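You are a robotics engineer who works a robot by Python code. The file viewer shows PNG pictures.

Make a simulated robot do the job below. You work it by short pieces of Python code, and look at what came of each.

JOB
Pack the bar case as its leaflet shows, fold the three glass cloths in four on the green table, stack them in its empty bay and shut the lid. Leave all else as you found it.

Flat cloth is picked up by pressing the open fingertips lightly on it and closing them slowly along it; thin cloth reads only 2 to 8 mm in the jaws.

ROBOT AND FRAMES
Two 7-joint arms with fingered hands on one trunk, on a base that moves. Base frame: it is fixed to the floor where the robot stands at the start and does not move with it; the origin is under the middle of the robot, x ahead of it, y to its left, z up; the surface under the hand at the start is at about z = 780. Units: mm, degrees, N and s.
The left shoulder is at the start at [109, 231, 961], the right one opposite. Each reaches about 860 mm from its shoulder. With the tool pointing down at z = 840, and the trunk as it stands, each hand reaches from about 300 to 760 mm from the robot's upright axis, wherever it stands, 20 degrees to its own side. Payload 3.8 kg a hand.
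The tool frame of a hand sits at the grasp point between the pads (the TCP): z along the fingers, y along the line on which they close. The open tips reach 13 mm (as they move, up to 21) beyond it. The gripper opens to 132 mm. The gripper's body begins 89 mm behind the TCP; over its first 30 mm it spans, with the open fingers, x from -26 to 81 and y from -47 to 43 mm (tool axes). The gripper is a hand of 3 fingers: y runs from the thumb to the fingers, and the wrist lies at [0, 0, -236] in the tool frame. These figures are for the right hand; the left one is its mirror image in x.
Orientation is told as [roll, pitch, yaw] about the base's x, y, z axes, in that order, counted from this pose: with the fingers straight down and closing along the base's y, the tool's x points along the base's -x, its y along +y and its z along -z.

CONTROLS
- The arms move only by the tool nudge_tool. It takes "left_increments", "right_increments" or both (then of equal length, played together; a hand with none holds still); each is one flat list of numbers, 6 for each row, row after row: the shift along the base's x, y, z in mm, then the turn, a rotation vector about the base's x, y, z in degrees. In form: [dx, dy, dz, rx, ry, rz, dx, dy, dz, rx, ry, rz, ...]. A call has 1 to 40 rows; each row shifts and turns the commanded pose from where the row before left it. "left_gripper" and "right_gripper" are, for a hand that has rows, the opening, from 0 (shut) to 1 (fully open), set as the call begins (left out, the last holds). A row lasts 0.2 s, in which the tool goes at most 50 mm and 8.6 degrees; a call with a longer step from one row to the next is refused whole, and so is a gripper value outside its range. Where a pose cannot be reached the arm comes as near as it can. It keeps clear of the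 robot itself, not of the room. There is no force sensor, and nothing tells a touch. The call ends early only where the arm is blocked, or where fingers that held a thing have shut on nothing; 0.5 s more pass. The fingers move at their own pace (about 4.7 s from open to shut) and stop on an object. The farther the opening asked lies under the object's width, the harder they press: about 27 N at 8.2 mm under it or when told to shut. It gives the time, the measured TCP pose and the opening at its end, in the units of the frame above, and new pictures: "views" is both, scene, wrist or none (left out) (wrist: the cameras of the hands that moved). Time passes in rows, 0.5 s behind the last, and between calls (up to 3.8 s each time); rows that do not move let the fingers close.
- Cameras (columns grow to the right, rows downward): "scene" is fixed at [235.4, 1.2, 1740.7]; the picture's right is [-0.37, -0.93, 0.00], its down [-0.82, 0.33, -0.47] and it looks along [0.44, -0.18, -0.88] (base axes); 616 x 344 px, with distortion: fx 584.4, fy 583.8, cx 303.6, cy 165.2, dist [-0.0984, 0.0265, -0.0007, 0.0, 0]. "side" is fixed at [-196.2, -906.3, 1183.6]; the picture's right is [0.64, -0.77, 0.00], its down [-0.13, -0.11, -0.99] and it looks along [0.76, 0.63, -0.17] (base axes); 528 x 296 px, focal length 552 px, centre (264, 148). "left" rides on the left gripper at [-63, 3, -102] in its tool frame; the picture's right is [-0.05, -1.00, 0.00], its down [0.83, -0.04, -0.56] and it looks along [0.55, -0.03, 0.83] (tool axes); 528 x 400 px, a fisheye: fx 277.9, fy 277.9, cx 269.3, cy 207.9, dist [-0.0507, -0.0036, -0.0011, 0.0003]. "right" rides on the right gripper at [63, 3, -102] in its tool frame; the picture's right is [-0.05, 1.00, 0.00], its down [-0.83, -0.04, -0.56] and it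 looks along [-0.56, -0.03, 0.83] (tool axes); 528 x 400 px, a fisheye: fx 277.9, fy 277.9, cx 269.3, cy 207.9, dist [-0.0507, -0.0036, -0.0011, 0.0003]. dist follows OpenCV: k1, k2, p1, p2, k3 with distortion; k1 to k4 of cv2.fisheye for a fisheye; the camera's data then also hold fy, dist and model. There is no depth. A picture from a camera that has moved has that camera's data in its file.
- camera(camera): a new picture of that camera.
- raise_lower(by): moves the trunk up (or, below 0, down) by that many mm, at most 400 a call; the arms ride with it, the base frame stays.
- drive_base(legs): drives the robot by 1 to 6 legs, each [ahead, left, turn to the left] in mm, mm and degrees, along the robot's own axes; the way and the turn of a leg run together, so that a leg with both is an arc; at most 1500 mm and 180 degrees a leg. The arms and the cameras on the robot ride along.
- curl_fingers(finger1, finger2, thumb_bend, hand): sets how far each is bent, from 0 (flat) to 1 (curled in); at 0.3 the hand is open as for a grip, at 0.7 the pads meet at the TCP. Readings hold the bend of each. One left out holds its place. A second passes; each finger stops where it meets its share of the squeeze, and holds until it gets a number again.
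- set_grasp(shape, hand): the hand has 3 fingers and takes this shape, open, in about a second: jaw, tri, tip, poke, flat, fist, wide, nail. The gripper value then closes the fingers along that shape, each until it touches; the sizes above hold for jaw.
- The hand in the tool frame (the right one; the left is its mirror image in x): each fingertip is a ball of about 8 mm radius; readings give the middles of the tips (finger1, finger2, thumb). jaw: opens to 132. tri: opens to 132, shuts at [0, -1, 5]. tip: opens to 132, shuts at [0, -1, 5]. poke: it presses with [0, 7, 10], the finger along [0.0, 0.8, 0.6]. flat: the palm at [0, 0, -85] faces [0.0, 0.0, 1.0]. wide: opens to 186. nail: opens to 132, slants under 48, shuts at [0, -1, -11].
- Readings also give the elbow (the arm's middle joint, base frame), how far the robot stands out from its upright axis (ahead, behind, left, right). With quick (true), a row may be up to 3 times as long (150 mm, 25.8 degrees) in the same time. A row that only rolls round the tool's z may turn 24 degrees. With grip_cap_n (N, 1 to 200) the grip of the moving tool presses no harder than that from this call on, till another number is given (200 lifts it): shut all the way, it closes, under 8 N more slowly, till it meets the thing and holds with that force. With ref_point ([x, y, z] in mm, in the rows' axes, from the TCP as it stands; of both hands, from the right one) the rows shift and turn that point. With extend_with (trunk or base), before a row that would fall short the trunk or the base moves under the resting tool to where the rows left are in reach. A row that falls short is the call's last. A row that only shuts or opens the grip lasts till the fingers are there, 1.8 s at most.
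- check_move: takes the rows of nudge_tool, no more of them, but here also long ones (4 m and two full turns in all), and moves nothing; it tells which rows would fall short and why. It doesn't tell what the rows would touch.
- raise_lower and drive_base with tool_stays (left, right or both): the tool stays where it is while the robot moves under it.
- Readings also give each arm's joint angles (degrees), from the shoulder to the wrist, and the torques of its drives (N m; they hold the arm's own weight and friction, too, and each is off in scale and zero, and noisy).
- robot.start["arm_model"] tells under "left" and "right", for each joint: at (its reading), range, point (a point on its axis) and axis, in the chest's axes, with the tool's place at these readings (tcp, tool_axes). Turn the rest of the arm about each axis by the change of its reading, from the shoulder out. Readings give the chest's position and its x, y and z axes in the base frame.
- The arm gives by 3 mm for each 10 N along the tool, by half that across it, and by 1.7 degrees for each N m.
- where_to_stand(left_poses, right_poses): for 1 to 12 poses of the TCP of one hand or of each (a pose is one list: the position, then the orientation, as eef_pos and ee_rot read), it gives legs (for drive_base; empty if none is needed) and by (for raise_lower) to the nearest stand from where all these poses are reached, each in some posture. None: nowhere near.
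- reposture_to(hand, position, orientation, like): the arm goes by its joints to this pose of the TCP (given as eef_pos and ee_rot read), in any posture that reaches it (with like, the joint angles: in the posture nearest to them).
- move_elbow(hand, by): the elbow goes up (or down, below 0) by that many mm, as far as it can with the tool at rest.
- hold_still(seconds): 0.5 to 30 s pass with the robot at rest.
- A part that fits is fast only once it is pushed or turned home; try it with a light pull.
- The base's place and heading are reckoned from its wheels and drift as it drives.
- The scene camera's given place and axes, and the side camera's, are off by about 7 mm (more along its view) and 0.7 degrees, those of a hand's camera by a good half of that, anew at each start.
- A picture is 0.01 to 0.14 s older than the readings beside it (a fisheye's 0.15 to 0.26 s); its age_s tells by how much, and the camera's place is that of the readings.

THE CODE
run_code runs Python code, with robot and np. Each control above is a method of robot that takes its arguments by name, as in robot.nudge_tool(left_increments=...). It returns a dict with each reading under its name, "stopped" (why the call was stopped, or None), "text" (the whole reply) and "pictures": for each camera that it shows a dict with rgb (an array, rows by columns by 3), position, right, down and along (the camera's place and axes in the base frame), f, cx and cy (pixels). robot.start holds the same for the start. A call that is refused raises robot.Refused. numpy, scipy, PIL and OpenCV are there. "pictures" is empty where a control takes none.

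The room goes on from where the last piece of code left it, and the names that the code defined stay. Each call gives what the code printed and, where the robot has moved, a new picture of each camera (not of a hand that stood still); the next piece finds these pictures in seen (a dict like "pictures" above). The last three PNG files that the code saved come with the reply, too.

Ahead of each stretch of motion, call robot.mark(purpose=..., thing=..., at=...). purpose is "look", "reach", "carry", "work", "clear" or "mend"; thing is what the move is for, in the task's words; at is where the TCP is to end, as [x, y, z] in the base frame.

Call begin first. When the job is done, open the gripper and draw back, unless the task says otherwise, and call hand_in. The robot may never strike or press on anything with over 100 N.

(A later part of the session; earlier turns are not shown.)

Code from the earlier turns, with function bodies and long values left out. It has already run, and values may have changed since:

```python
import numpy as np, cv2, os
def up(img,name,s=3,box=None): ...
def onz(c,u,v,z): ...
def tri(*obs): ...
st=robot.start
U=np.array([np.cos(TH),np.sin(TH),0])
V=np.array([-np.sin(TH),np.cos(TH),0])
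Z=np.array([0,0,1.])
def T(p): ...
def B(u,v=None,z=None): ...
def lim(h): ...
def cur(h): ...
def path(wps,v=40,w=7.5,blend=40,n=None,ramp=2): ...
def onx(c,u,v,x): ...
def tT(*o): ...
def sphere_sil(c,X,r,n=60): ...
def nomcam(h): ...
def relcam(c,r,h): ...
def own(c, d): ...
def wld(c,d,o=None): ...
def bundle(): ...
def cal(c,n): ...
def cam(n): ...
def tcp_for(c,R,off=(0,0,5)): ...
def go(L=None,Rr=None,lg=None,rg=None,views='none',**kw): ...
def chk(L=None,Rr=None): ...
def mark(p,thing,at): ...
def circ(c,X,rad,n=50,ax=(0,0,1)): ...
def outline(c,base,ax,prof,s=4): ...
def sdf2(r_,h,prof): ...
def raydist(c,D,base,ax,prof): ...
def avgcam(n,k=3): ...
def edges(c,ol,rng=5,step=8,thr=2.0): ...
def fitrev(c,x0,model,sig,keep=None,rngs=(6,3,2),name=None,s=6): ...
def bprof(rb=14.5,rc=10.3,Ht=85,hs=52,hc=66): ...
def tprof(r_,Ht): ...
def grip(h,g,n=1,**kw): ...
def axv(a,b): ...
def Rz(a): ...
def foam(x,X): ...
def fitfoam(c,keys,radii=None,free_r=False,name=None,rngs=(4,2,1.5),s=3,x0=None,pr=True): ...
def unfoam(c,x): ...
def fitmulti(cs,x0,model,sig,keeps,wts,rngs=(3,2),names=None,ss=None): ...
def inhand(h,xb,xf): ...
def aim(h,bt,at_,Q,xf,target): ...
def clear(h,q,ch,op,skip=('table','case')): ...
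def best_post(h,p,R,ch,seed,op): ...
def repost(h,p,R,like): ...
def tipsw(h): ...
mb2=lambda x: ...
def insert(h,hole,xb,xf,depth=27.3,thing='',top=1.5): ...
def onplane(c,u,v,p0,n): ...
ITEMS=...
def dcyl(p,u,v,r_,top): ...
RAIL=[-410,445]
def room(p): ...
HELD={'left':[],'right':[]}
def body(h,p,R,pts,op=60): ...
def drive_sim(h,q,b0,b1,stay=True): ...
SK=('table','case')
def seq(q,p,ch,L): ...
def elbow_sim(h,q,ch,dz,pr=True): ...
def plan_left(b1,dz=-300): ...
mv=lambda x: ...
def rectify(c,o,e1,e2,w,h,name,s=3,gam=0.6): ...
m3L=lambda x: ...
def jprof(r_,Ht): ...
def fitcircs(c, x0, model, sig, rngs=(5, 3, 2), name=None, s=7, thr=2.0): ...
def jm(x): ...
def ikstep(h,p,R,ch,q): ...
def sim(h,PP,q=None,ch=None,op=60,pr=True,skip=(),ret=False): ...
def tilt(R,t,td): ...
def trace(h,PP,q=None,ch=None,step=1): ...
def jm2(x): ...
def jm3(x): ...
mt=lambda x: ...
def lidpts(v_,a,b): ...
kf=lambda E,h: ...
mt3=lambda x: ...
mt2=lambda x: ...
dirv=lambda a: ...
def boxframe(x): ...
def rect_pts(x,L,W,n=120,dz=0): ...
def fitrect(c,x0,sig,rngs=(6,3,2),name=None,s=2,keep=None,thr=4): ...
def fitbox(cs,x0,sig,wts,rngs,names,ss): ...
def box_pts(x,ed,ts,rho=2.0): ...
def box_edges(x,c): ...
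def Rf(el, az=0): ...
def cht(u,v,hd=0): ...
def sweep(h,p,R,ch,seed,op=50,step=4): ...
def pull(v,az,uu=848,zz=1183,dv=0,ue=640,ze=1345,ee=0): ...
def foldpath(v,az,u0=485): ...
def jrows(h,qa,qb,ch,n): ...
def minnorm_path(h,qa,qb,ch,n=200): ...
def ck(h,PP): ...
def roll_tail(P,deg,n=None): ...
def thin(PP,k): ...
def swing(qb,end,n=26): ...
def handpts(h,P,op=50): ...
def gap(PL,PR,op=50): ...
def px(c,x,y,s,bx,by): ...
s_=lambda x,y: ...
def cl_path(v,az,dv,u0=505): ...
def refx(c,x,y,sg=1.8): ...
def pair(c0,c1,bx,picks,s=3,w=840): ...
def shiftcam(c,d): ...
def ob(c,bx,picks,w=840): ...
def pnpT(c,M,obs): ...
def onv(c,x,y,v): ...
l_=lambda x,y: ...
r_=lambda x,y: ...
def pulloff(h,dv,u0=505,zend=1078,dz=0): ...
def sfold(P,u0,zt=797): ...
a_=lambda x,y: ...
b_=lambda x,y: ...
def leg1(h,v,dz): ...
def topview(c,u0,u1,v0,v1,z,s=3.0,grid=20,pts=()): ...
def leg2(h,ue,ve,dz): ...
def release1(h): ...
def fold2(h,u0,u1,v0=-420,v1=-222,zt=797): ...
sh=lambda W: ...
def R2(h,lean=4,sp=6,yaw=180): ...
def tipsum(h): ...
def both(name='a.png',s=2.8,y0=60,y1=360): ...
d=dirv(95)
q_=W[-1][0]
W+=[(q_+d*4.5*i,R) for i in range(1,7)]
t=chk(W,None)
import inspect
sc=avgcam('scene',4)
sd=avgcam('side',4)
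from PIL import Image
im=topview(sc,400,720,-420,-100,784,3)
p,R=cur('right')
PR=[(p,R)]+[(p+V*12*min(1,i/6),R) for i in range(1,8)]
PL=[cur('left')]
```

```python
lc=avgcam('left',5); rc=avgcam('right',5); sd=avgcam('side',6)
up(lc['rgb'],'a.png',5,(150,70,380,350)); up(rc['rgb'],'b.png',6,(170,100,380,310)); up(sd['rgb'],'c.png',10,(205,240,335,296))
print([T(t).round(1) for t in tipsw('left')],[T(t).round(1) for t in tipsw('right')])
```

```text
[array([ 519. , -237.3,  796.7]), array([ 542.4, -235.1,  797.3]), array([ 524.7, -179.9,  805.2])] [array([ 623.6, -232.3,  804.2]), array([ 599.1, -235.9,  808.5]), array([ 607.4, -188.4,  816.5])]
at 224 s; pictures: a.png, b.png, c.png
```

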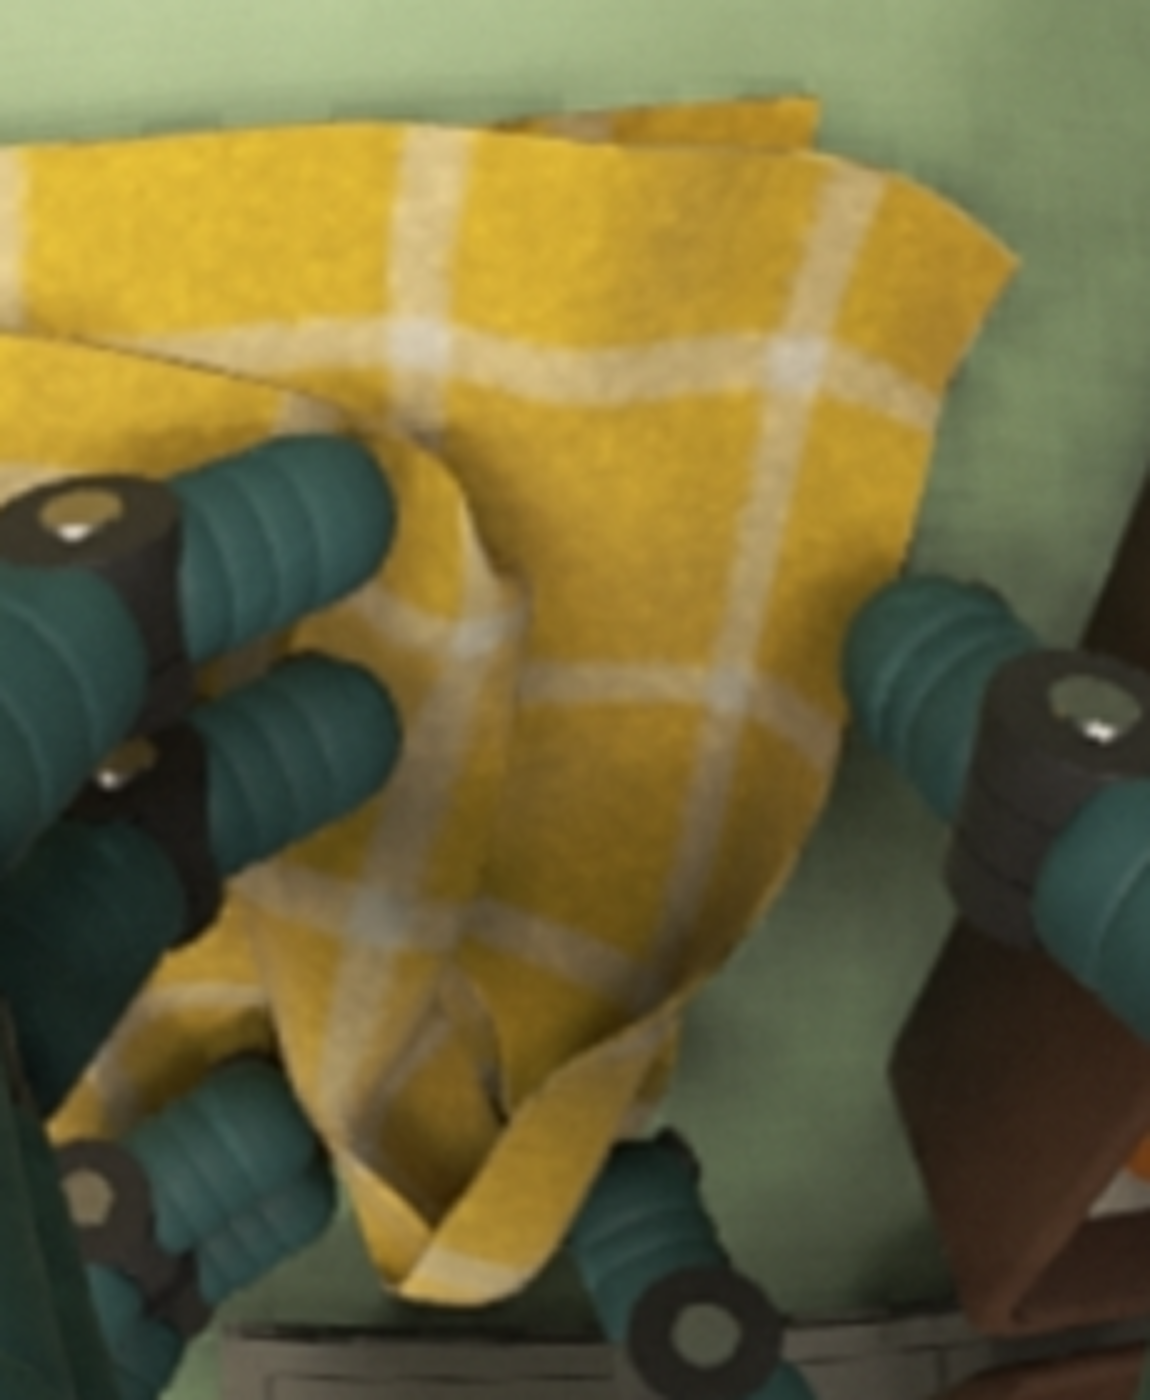

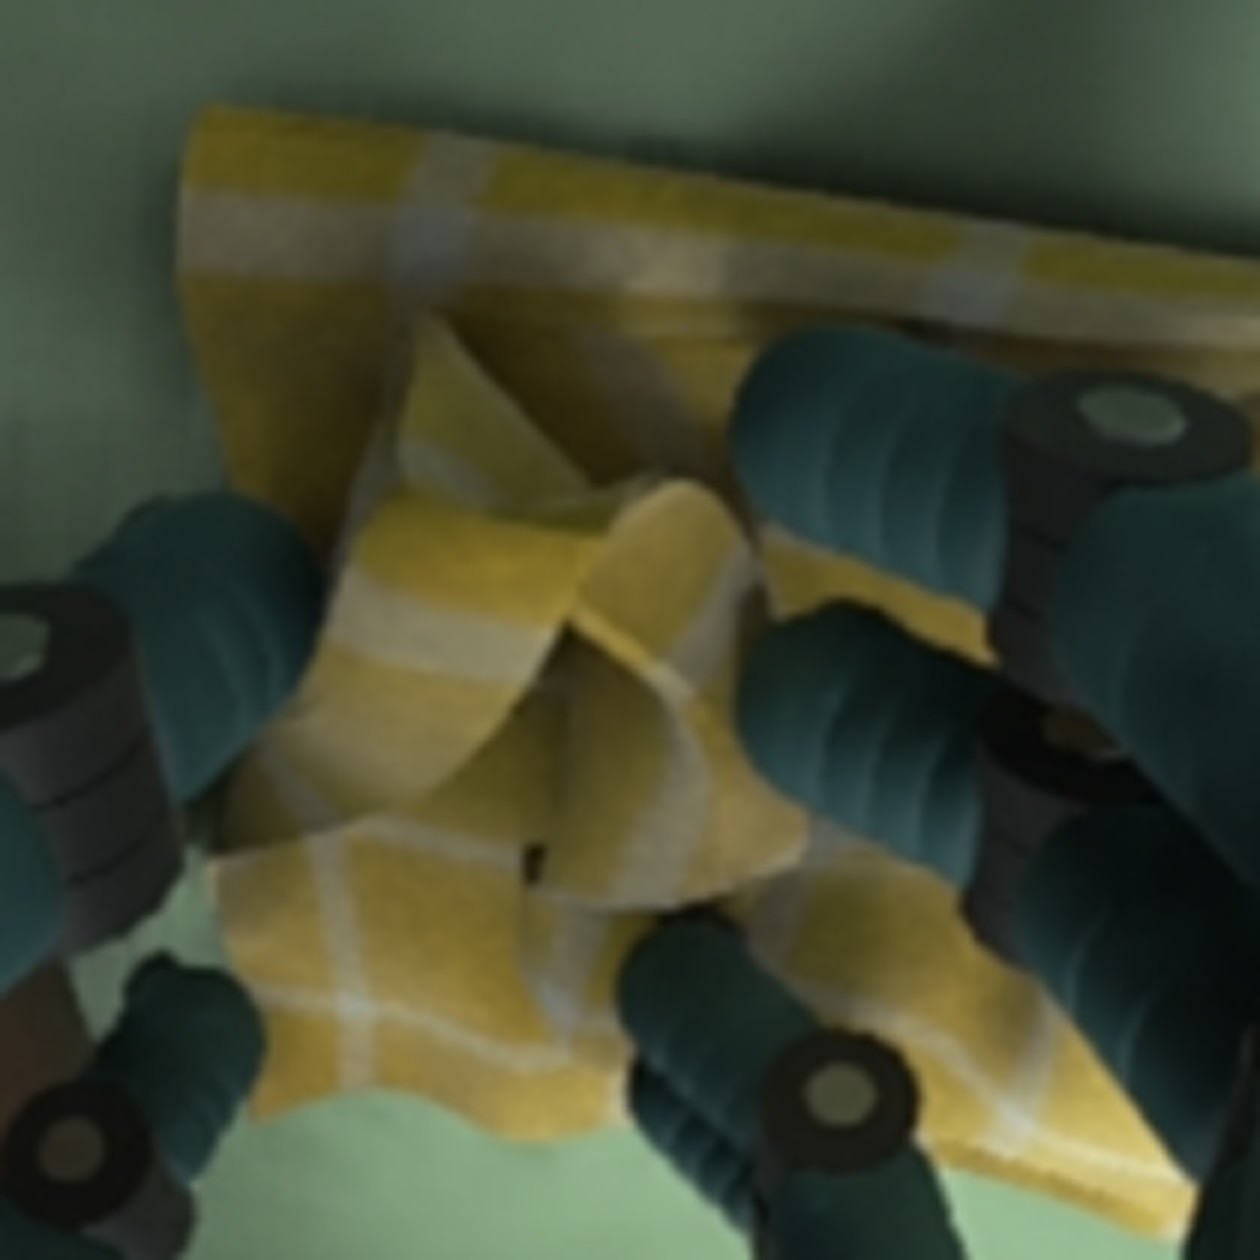

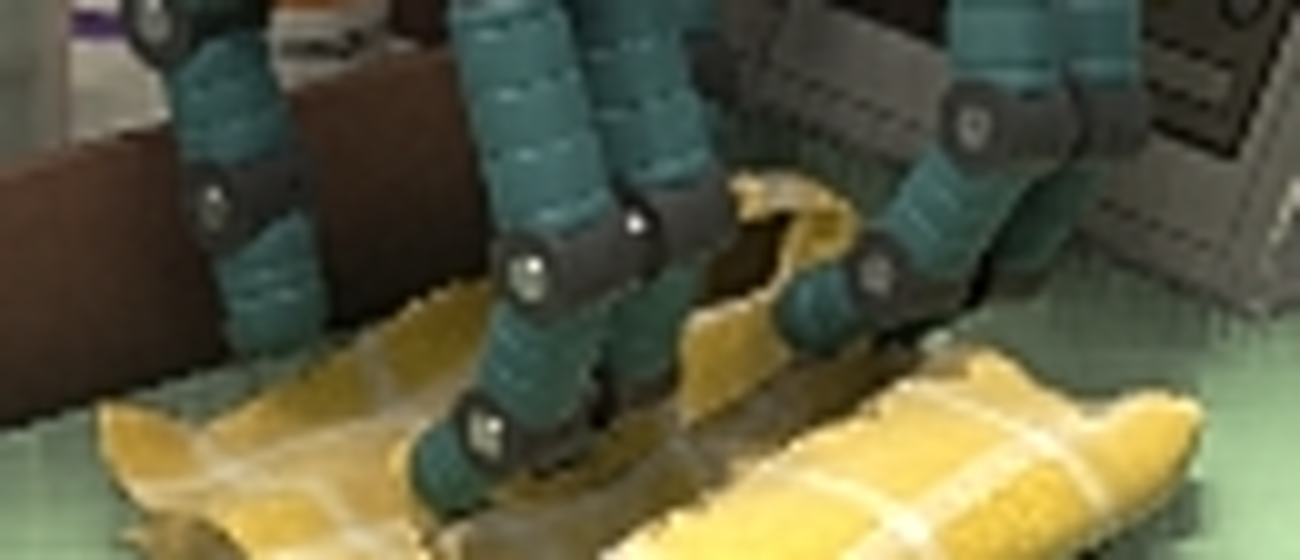

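```python
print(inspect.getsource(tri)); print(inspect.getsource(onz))
Lp=lambda x,y: px(lc,x,y,5,150,70); Rp=lambda x,y: px(rc,x,y,6,170,100)
for nm,a,b in [('near corner L3',Lp(1015,262),Rp(250,1118)),('x L3 20/20',Lp(800,365),Rp(358,1012)),('A',Lp(490,632),Rp(555,1010)),('far corner',Lp(402,1295),Rp(572,612)),('B',Lp(385,920),Rp(640,890)),('x L3 20/60',Lp(730,690),Rp(325,830))]:
    o=tri([a,b]); print(nm, T(o[0]) if isinstance(o,tuple) else T(o), o[1:] if isinstance(o,tuple) else '')
for nm,a in [('L3 60/20',Lp(420,345)),('L4 60 edge',Lp(305,400)),('L4 tip',Lp(525,590)),('L1 corner',Lp(818,98))]:
    print(nm,[T(onz(*a,z)).round(0) for z in (784,790,800)])
```

```text
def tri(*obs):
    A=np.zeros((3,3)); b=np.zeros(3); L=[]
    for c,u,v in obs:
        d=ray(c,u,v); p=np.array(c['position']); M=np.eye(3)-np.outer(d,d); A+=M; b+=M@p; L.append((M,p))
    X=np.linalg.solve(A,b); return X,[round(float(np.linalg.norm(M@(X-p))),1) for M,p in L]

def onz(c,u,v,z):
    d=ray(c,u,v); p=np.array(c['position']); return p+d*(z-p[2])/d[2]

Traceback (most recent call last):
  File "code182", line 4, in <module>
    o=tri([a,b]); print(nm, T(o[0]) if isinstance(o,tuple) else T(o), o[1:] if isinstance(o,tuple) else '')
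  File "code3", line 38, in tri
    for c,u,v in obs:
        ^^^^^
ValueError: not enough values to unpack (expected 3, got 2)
at 224 s; pictures: none, as the robot has not moved
```

```python
for nm,a,b in [('near corner L3',Lp(1015,262),Rp(250,1118)),('x L3 20/20',Lp(800,365),Rp(358,1012)),('A',Lp(490,632),Rp(555,1010)),('far corner',Lp(402,1295),Rp(572,612)),('B',Lp(385,920),Rp(640,890)),('x L3 20/60',Lp(730,690),Rp(325,830))]:
    o=tri(a,b); print(nm, T(o[0]),o[1])
for nm,a in [('L3 60/20',Lp(420,345)),('L4 60 edge',Lp(305,400)),('L4 tip',Lp(525,590)),('L1 corner',Lp(818,98))]:
    print(nm,[T(onz(*a,z)).round(0) for z in (784,790,800)])
topview(lc,460,660,-340,-160,790,5).save('a.png')
```

```text
near corner L3 [ 487.3 -175.   797.7] [3.5, 3.5]
x L3 20/20 [ 504.1 -188.8  787.2] [3.1, 3.1]
A [ 529.6 -216.1  797.1] [2.6, 2.6]
far corner [ 615.7 -219.2  819. ] [3.2, 3.2]
B [ 562.8 -224.1  802.3] [2.3, 2.3]
x L3 20/60 [ 542.9 -187.2  786.7] [3.1, 3.1]
L3 60/20 [array([ 507., -227.,  784.]), array([ 504., -228.,  790.]), array([ 500., -228.,  800.])]
L4 60 edge [array([ 513., -237.,  784.]), array([ 510., -237.,  790.]), array([ 506., -237.,  800.])]
L4 tip [array([ 533., -214.,  784.]), array([ 529., -215.,  790.]), array([ 523., -217.,  800.])]
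L1 corner [array([ 478., -195.,  784.]), array([ 477., -197.,  790.]), array([ 476., -200.,  800.])]
at 224 s; pictures: a.png
```

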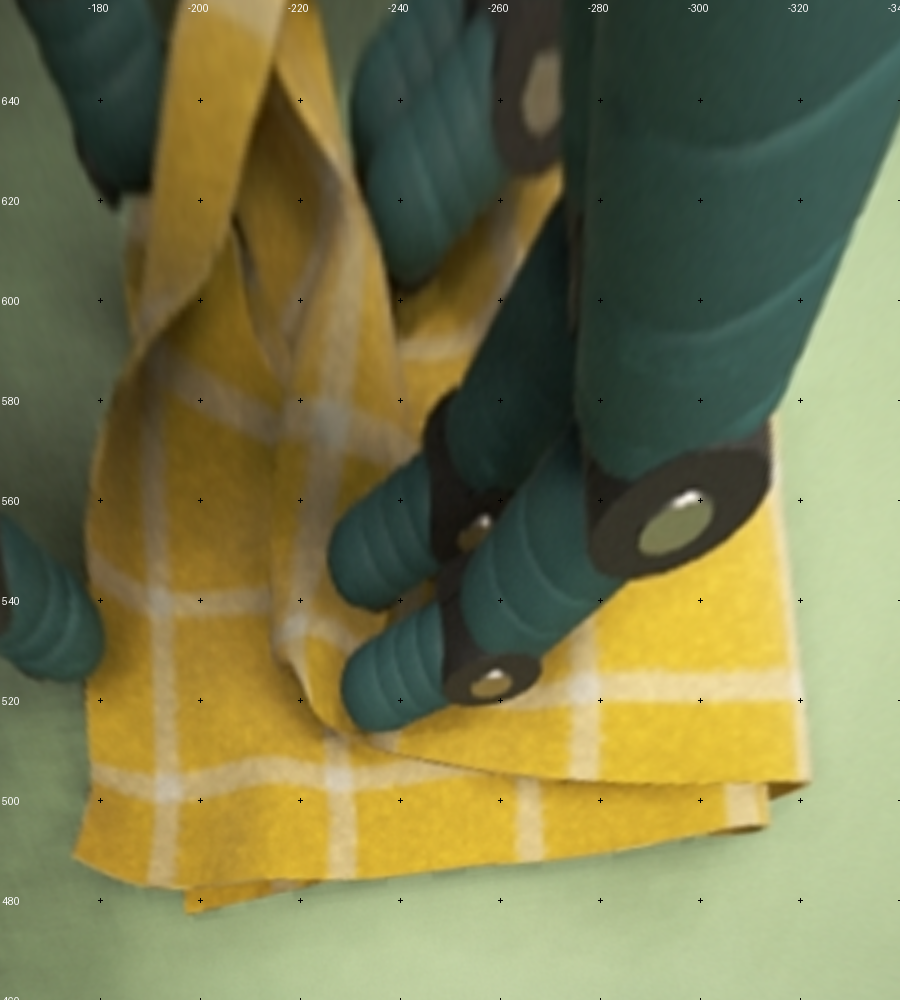

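```python
p,R=cur('right'); tm=np.mean(st['right_fingertips'][:2],0); f0=p+R@tm; print(T(f0))
def rp(f,lean,sp): 
    Rn=R2('right',lean,sp,186); return (f-Rn@tm,Rn)
W=[(p,R),rp(f0+V*6+Z*0,20,12),rp(f0+V*18-Z*1,29,10),rp(f0+V*34-Z*3,34,8)]
PR=path(W,v=8,w=4,blend=5)
pl,Rl=cur('left'); PL=path([(pl,Rl),(pl+Z*25-U*10,Rl)],n=len(PR)-1)
print(len(PR),gap(PL,PR,35)); sim('right',PR,op=32); print(ck('right',PR)); print(ck('left',PL))
for P in PR[::2]+[PR[-1]]: print([T(P[0]+P[1]@np.array(t)).round(0) for t in st['right_fingertips']])
```

```text
[ 611.3 -234.1  806.3]
10 [25 26 27 30 33 36 38 38 39 39]
right 9 rows err 0.0 q [ 73.  47. -62. 104.  91. -61. 145.] elb [ 511. -583. 1031.] margin [85. 64. 77. 40. 72. 35. 18.] dq 3 {'table': (12, 'fing', 9), 'case': (5, 'fing', 9), 'lid': (12, 'fing', 9), 'leaf': (35, 'cam', 1), 'bo': (37, 'fing', 9)}
every row is in reach
every row is in reach
[array([ 624., -232.,  804.]), array([ 599., -236.,  808.]), array([ 607., -188.,  816.])]
[array([ 624., -230.,  804.]), array([ 599., -234.,  808.]), array([ 607., -187.,  819.])]
[array([ 624., -224.,  805.]), array([ 599., -229.,  808.]), array([ 607., -184.,  825.])]
[array([ 624., -214.,  804.]), array([ 599., -219.,  806.]), array([ 607., -176.,  829.])]
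[array([ 624., -201.,  803.]), array([ 599., -205.,  804.]), array([ 607., -165.,  831.])]
[array([ 624., -198.,  803.]), array([ 599., -202.,  804.]), array([ 607., -162.,  831.])]
at 224 s; pictures: scene, side
```

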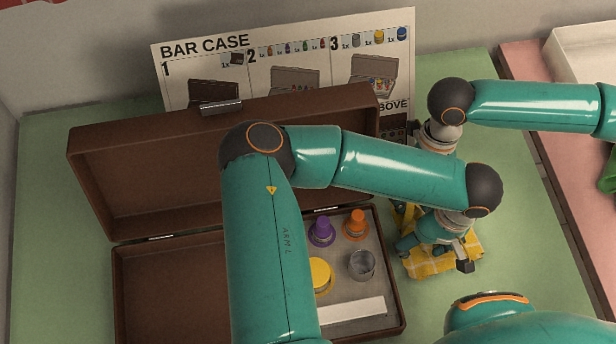

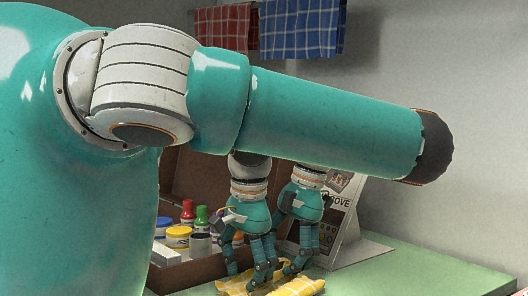

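```python
W=[(p,R),rp(f0+V*6+Z*0,20,12),rp(f0+V*17-Z*1,28,10),rp(f0+V*31-Z*3,32,8)]
PR=path(W,v=8,w=4,blend=5); PL=path([(pl,Rl),(pl+Z*25-U*10,Rl)],n=len(PR)-1)
mark('work','yellow glass cloth',PR[-1][0])
r=go(PL,PR)
lc=avgcam('left',3); rc=avgcam('right',3); up(lc['rgb'],'a.png',4,(110,60,380,330)); up(rc['rgb'],'b.png',4,(150,80,460,320))
```

```text
t 225.7 stopped None
left T [ 517.9 -208.8  831.2] rpy [-7.6, 3.1, 174.2] w 39.9 q [104.7, 25.8, -89.4, 112.0, 83.4, -83.6, 24.6] elbowT [ 572.5   40.  1143. ]
right T [ 610.  -186.4  820. ] rpy [-32.8, -3.7, 178.0] w 29.7 q [73.7, 47.0, -63.5, 103.3, 90.8, -62.2, 145.7] elbowT [ 513.8 -579.1 1037.1]
chestT [ 205.5 -191.2 1144.4] bow 17.3 base [151.6, -226.8, -10.8] out [520.0, 280.0, 310.0, 460.0] travel [-439.0, 42.0]
   left off [0.3 0.1 0.7] [-0.  0.  0.]
   right off [ 0.2 -0.3  0.1] [0.1 0.1 0.2]
at 226 s; pictures: scene, right, left, side, a.png, b.png
```

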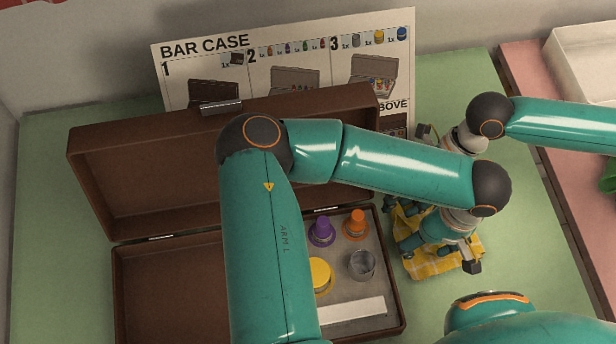

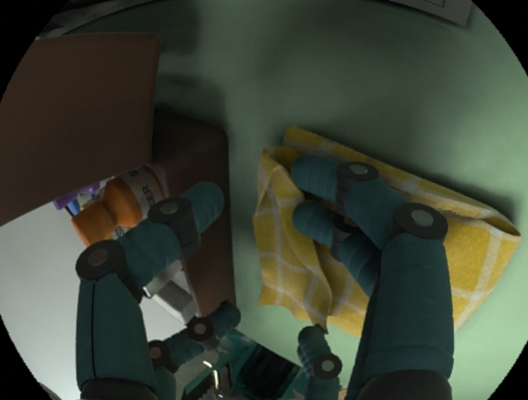

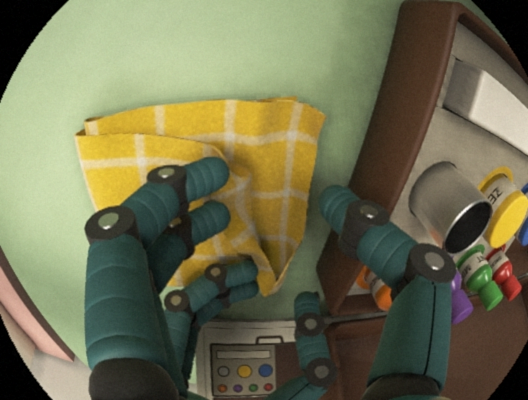

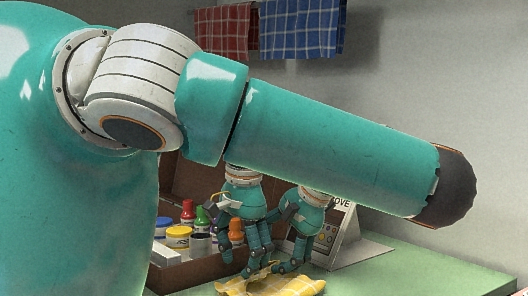

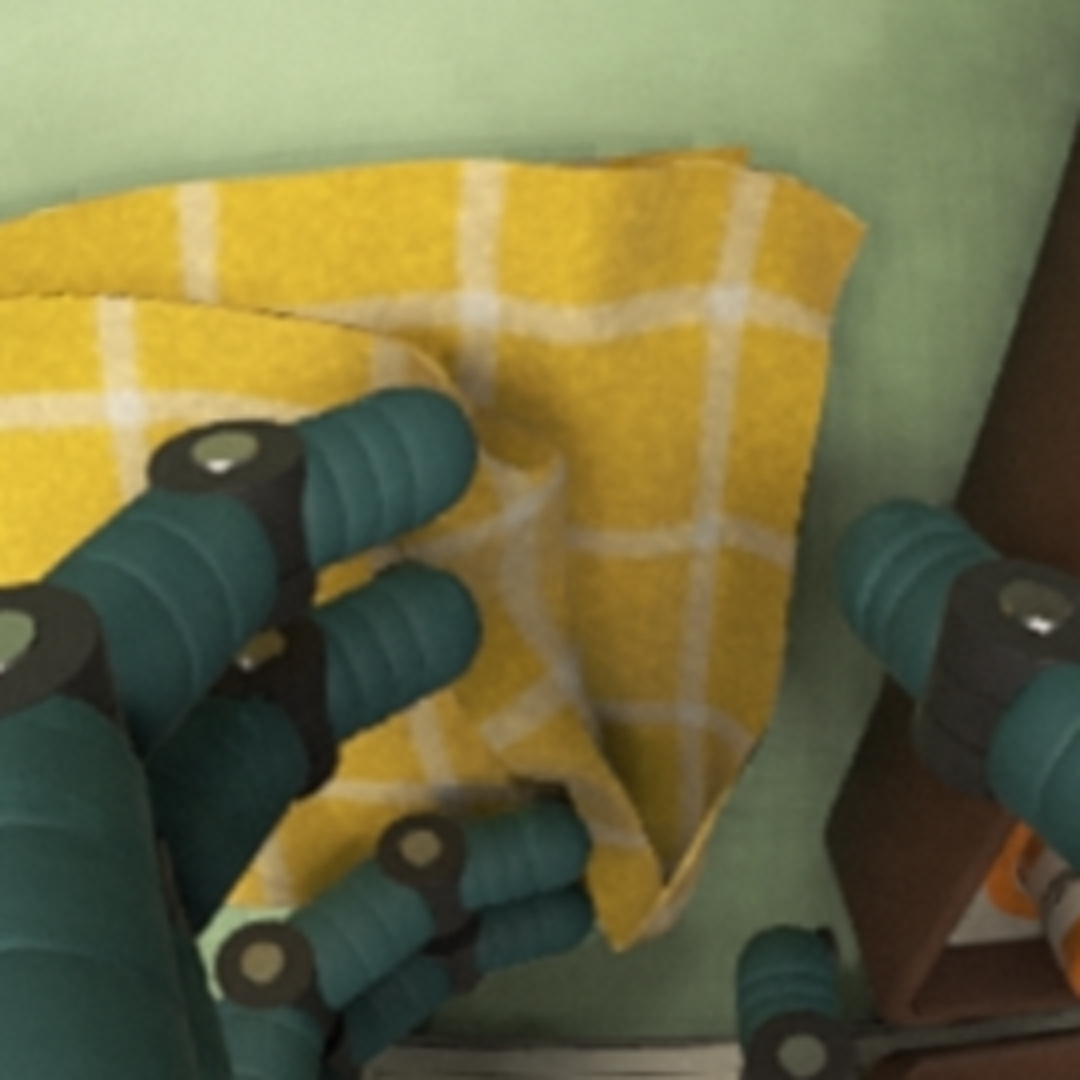

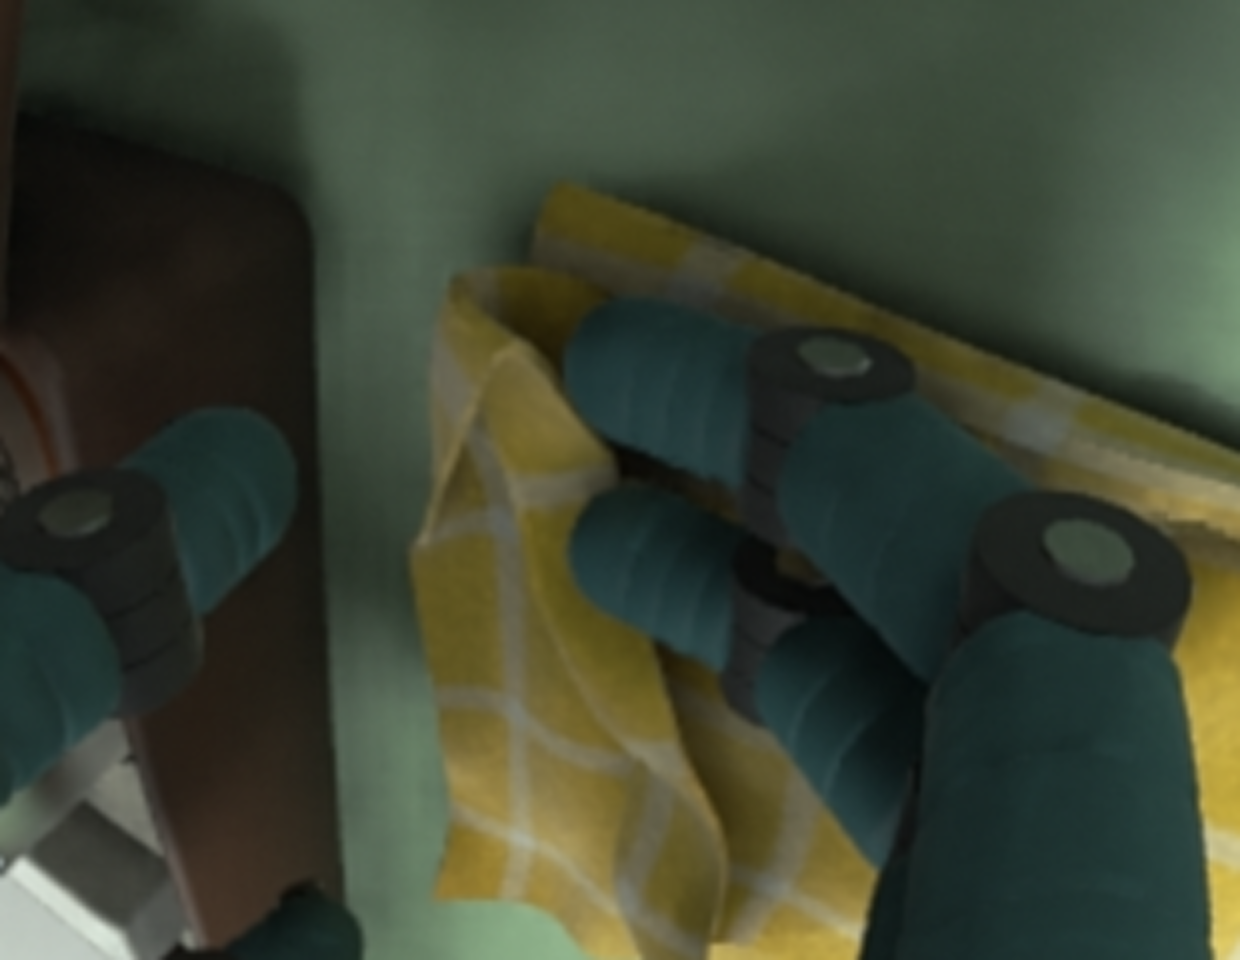

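```python
print(lim('left'),lim('right')); print(SK, ITEMS, HELD, RAIL)
```

```text
(array([ -66.,  -23., -147.,    2., -164., -115., -172.]), array([170., 147., 147., 144., 164., 115., 172.])) (array([ -66.,  -23., -147.,    2., -164., -115., -172.]), array([170., 147., 147., 144., 164., 115., 172.]))
('table', 'case') {'yellow': (508, -20, 26, 847), 'blue': (508.3, 60, 26, 847), 'jigger': (508, -98, 21, 856), 'bo': (580, -106, 16, 874), 'bp': (580, -47.5, 16, 874), 'bg': (580, 10, 16, 874), 'bar': (440, -20, 14, 838), 'br': (580, 68, 16, 874)} {'left': [], 'right': []} [-410, 445]
at 226 s; pictures: none, as the robot has not moved
```

```python
def pair(c,z,yaw,lean=0,d=80,spL=3,spR=10,dzR=4):
    # c=(u,v) middle; at yaw=180 left is near (-u), right is far; lean>0: fingers lean to the thumb side
    Rr=Rz(yaw-180); e=Rr@U
    return (B(c[0],c[1],z)-e*d/2, Rr@R2('left',lean,spL,180)),(B(c[0],c[1],z+dzR)+e*d/2+U*0, Rr@R2('right',lean,spR,180))
def ppath(keys,v=40,w=7.5,blend=40,n=None):
    WL=[k[0] for k in keys]; WR=[k[1] for k in keys]
    n=n or max(len(path(WL,v,w,blend)),len(path(WR,v,w,blend)))-1
    return path(WL,v,w,blend,n),path(WR,v,w,blend,n)
S0=pair((563,-310),797,184)
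PL0=path([cur('left'),S0[0]]); PR0=path([cur('right'),S0[1]])
qL0=sim('left',PL0); qR0=sim('right',PR0)
print('A')
KA=[S0,pair((563,-260),900,184),pair((520,-230),1030,184),pair((505,270),1030,180),pair((505,270),930,180),pair((505,140),805,180,10)]
PL,PR=ppath(KA); sim('left',PL,qL0,op=10); sim('right',PR,qR0,op=10); print(gap(PL,PR,10).min())
print('B')
KB=[S0,pair((563,-260),900,184),pair((520,-230),1030,175),pair((480,0),1030,135),pair((440,200),1030,90),pair((440,200),930,90),pair((570,200),805,90,15)]
PL,PR=ppath(KB); sim('left',PL,qL0,op=10); sim('right',PR,qR0,op=10); print(gap(PL,PR,10).min())
trace('left',PL,qL0,step=3); trace('right',PR,qR0,step=3)
```

```text
left 4 rows err 0.0 q [102.  12. -89.  96.  79. -77.  21.] elb [ 561.  -29. 1109.] margin [ 66.  35.  58.  34.  81.  32. 148.] dq 6 {'table': (2, 'fing', 4), 'case': (29, 'fing', 1)}
right 7 rows err 0.0 q [ 84.  50. -74. 104.  86. -85. 158.] elb [ 531. -577. 1084.] margin [86. 70. 73. 39. 74. 30. 14.] dq 5 {'table': (4, 'fing', 5), 'case': (4, 'fing', 1), 'lid': (11, 'fing', 1), 'bo': (35, 'fing', 1)}
A
left 28 rows err 6.8 q [  15.   58.  -10.  144.   51. -114.  -39.] elb [266. 318. 958.] margin [ 44.  37.  59.   0.  50.   0. 109.] dq 30 {'table': (8, 'fing', 28), 'case': (-35, 'fing', 27), 'blue': (1, 'fing', 28)}
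right 28 rows err 264.1 q [111. -22. -90.  27. 113. -69. 157.] elb [ 458. -181. 1106.] margin [28.  0. 51. 12. 26. 17.  1.] dq 21 {'table': (10, 'fing', 28), 'case': (-34, 'fing', 27), 'lid': (-10, 'cam', 28), 'clasp': (22, 'fore', 26), 'blue': (3, 'fing', 28), 'br': (-10, 'fing', 28)}
13
B
left 27 rows err 21.9 q [   1.   83.    0.  119.   71.  -65. -149.] elb [ 242.  372. 1094.] margin [44. 37. 59.  0. 45.  0. 21.] dq 27 {'table': (7, 'fing', 27), 'case': (-34, 'fing', 26), 'lid': (10, 'fing', 27)}
right 27 rows err 462.6 q [  93.  -22. -116.    2.  164.  -43.  172.] elb [ 451. -210. 1019.] margin [ 9.  0. 23.  0.  0. 19.  0.] dq 70 {'table': (9, 'fing', 27), 'case': (-35, 'fing', 26), 'lid': (-70, 'fore', 25), 'clasp': (-2, 'fore', 20), 'blue': (35, 'cam', 27), 'bo': (32, 'fore', 27), 'bp': (26, 'fore', 27), 'br': (16, 'cam', 27)}
-5
1 [ 523. -307.  809.] [103.  14. -88.  98.  79. -78.  21.] [ 564.  -22. 1117.]
4 [ 519. -263.  905.] [110.  25. -80. 111.  89. -84.  22.] [ 572.   26. 1177.]
7 [ 485. -227. 1014.] [118.  33. -68. 120. 103. -91.  18.] [ 562.   60. 1241.]
10 [ 468. -113. 1030.] [111.  54. -59. 138. 110. -94.  -3.] [ 533.  179. 1235.]
13 [ 454.    5. 1030.] [  78.   65.  -21.  144.  116. -114.  -33.] [ 477.  274. 1128.]
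16 [ 447.  116. 1030.] [  24.   94.   26.  142.  118. -103.  -90.] [ 292.  368. 1170.]
19 [ 441.  222. 1026.] [ -10.   84.   56.  131.  109. -113. -137.] [ 213.  375. 1129.]
22 [456. 240. 917.] [ -22.   80.   43.  132.   91.  -93. -150.] [ 177.  372. 1119.]
25 [541. 240. 833.] [  -8.   86.   12.  123.   77.  -69. -149.] [ 226.  375. 1118.]
1 [ 603. -302.  812.] [ 85.  49. -74. 104.  87. -86. 159.] [ 534. -573. 1089.]
4 [ 600. -260.  905.] [ 95.  47. -69. 105.  97. -93. 166.] [ 553. -543. 1134.]
7 [ 567. -236. 1011.] [128.  51. -93. 109. 123. -78. 171.] [ 527. -521. 1301.]
10 [ 535. -136. 1034.] [ 161.   30. -124.  102.  161.  -55.  172.] [ 449. -378. 1419.]
13 [ 507.  -28. 1034.] [ 152.   23. -120.   89.  164.  -55.  172.] [ 483. -344. 1377.]
16 [ 475.   63. 1034.] [ 140.   15. -113.   73.  164.  -55.  172.] [ 517. -311. 1311.]
19 [ 443.  152. 1022.] [ 121.  -22. -107.    2.  164.  -81.  172.] [ 454. -173. 1139.]
22 [461. 160. 915.] [ 105.  -22. -109.    2.  164.  -68.  172.] [ 460. -193. 1069.]
25 [543. 160. 835.] [  96.  -22. -114.    2.  164.  -50.  172.] [ 454. -206. 1031.]
at 226 s; pictures: none, as the robot has not moved
```

```python
sd=avgcam('side',10); up(sd['rgb'],'c.png',12,(210,255,330,296))
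lc=avgcam('left',8); rc=avgcam('right',8)
def enh(c,box,s,name,g=1.0):
    a=c['rgb'][box[1]:box[3],box[0]:box[2]].astype(float); lo,hi=np.percentile(a,1),np.percentile(a,99.5); a=np.clip((a-lo)/(hi-lo),0,1)**g*255
    Image.fromarray(cv2.resize(a.astype(np.uint8),None,fx=s,fy=s,interpolation=cv2.INTER_LANCZOS4)).save(name)
enh(lc,(190,120,310,300),7,'a.png'); enh(rc,(245,190,375,345),7,'b.png')
```

```text
at 226 s; pictures: c.png, a.png, b.png
```

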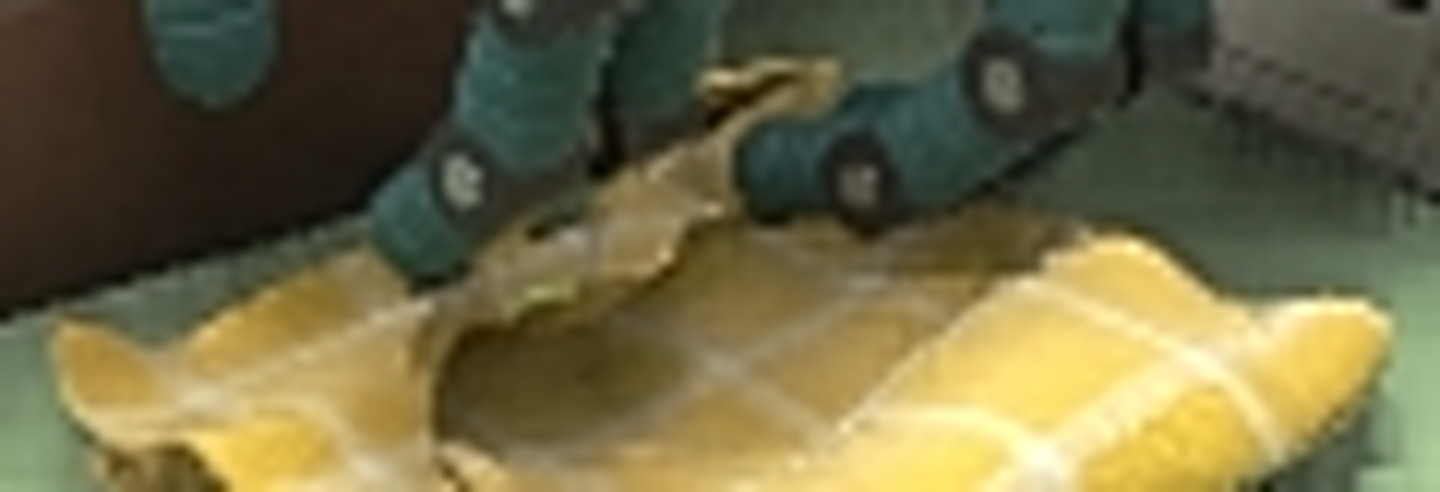

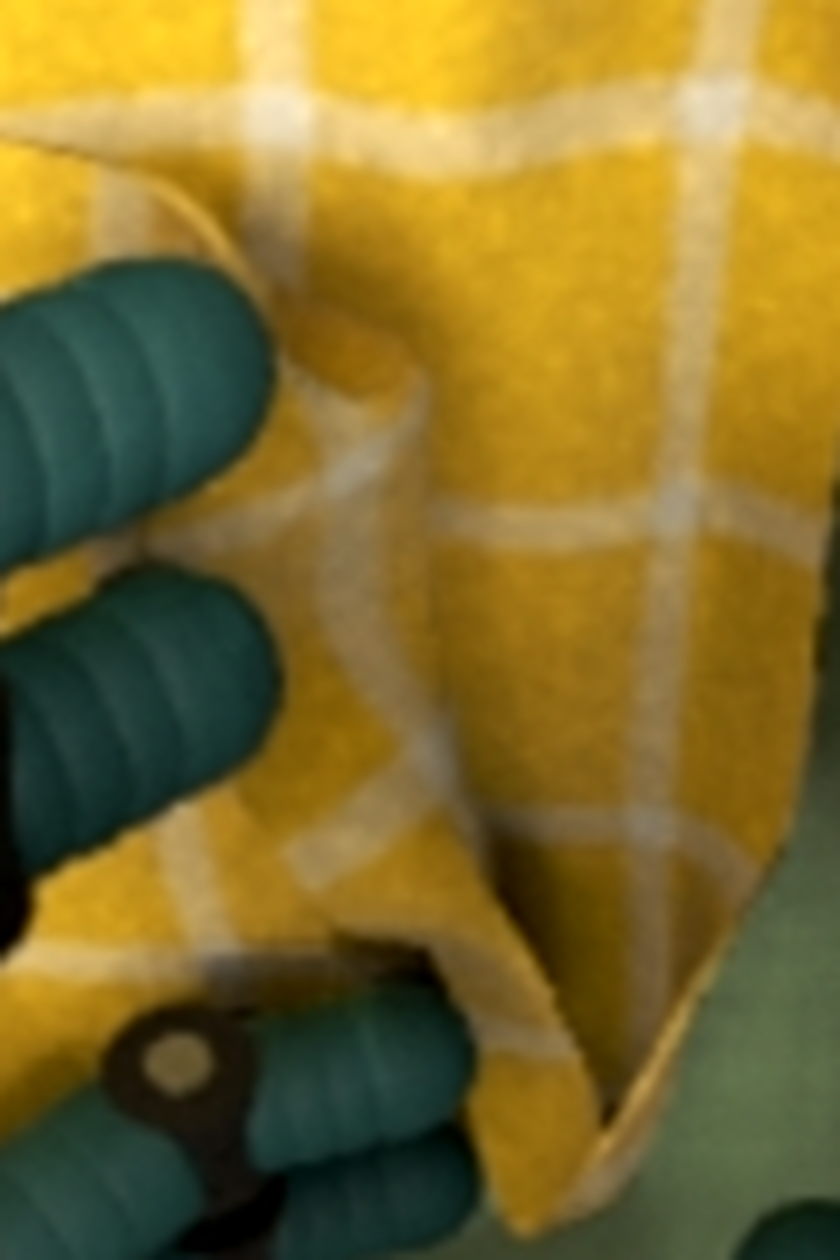

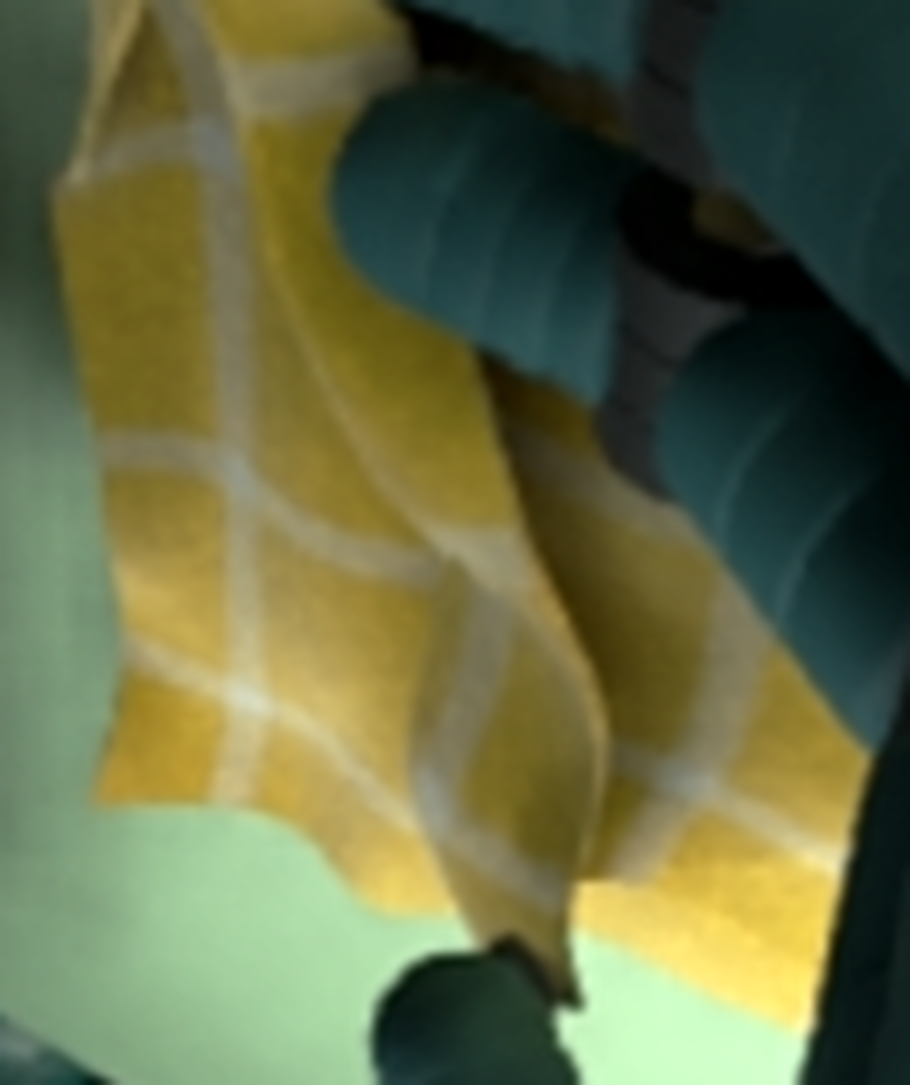

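```python
Lq=lambda x,y: px(lc,x,y,7,190,120); Rq=lambda x,y: px(rc,x,y,7,245,190); Sq=lambda x,y: px(sd,x,y,12,210,255)
for nm,a,b in [('crossA',Lq(345,480),Rq(440,810)),('edge60',Lq(295,870),Rq(520,560)),('edge20',Lq(140,545),Rq(575,915)),('edge100',Lq(480,1030),Rq(410,60)),('crossB',Lq(435,760),Rq(455,560))]:
    o=tri(a,b); print(nm,T(o[0]),o[1])
p,R=cur('right'); pl,Rl=cur('left')
WR=[(p,R),(p+Z*14+V*5,R,5),(p+Z*40+V*5-U*3,R,10),(B(600,-300,930),R2('right',15,10,186))]
PR=path(WR,v=22,w=5,blend=15)
Ls=lambda v,z,u=524,lean=13: (B(u,v,z),R2('left',lean,2,186))
PL=path([(pl,Rl),Ls(-235,835),Ls(-250,825)],n=len(PR)-1,blend=15)
print(len(PR),gap(PL,PR,30)); sim('right',PR,op=30); q=sim('left',PL,op=20)
PL2=path([PL[-1],Ls(-246,806),Ls(-215,805,521),Ls(-188,800,519,16),Ls(-186,830,519,18)],v=11,w=4,blend=6); sim('left',PL2,q,op=0); print(len(PL2))
```

```text
crossA [ 527.3 -219.1  804.4] [2.0, 2.0]
edge60 [ 568.1 -219.2  804.9] [2.4, 2.4]
edge20 [ 530.3 -234.8  809.8] [1.4, 1.4]
edge100 [ 600.9 -198.   794.7] [1.4, 1.4]
crossB [ 557.9 -210.2  800.4] [0.3, 0.3]
12 [38 33 24 19 17 20 26 27 27 26 24 23]
right 11 rows err 0.0 q [ 86.  62. -60. 112. 103. -84. 151.] elb [ 506. -627. 1135.] margin [84. 70. 84. 32. 61. 31. 21.] dq 3 {'table': (19, 'fing', 1), 'case': (6, 'fing', 1), 'lid': (12, 'fing', 2), 'bo': (36, 'fing', 2)}
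left 11 rows err 0.0 q [107.  15. -90.  99.  87. -87.  21.] elb [ 566.  -20. 1137.] margin [ 63.  38.  57.  33.  77.  27. 148.] dq 2 {'table': (26, 'fing', 11), 'case': (28, 'fing', 1)}
left 12 rows err 0.0 q [107.  22. -92. 108.  88. -90.  23.] elb [ 572.   18. 1149.] margin [ 63.  38.  53.  36.  76.  25. 148.] dq 2 {'table': (4, 'fing', 8), 'case': (6, 'fing', 9), 'jigger': (27, 'fing', 8)}
13
at 226 s; pictures: none, as the robot has not moved
```

```python
mark('mend','yellow glass cloth',PL[-1][0])
r=go(PL,PR,lg=0.0)
lc=avgcam('left',3); rc=avgcam('right',3); up(lc['rgb'],'a.png',4,(130,60,420,330)); topview(rc,440,680,-360,-140,788,4).save('b.png')
```

```text
t 228.4 stopped None
left T [ 523.3 -249.8  825. ] rpy [-12.7, 3.3, 174.0] w 0.0 q [106.5, 15.2, -89.4, 98.9, 86.9, -87.9, 21.8] elbowT [ 566.3  -19.6 1135.8]
right T [ 599.2 -299.7  930.1] rpy [-16.3, -8.1, 177.0] w 29.7 q [86.5, 62.1, -60.0, 112.2, 103.4, -83.7, 151.3] elbowT [ 506.2 -626.8 1134.1]
chestT [ 205.7 -191.1 1143.7] bow 17.4 base [151.6, -226.8, -10.8] out [520.0, 280.0, 310.0, 500.0] travel [-439.0, 42.0]
   left off [-0.7  0.2  0. ] [-0.  -0.   0.1]
   right off [-0.8  0.3  0.1] [0.2 0.1 0. ]
at 228 s; pictures: scene, right, left, side, a.png, b.png
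```

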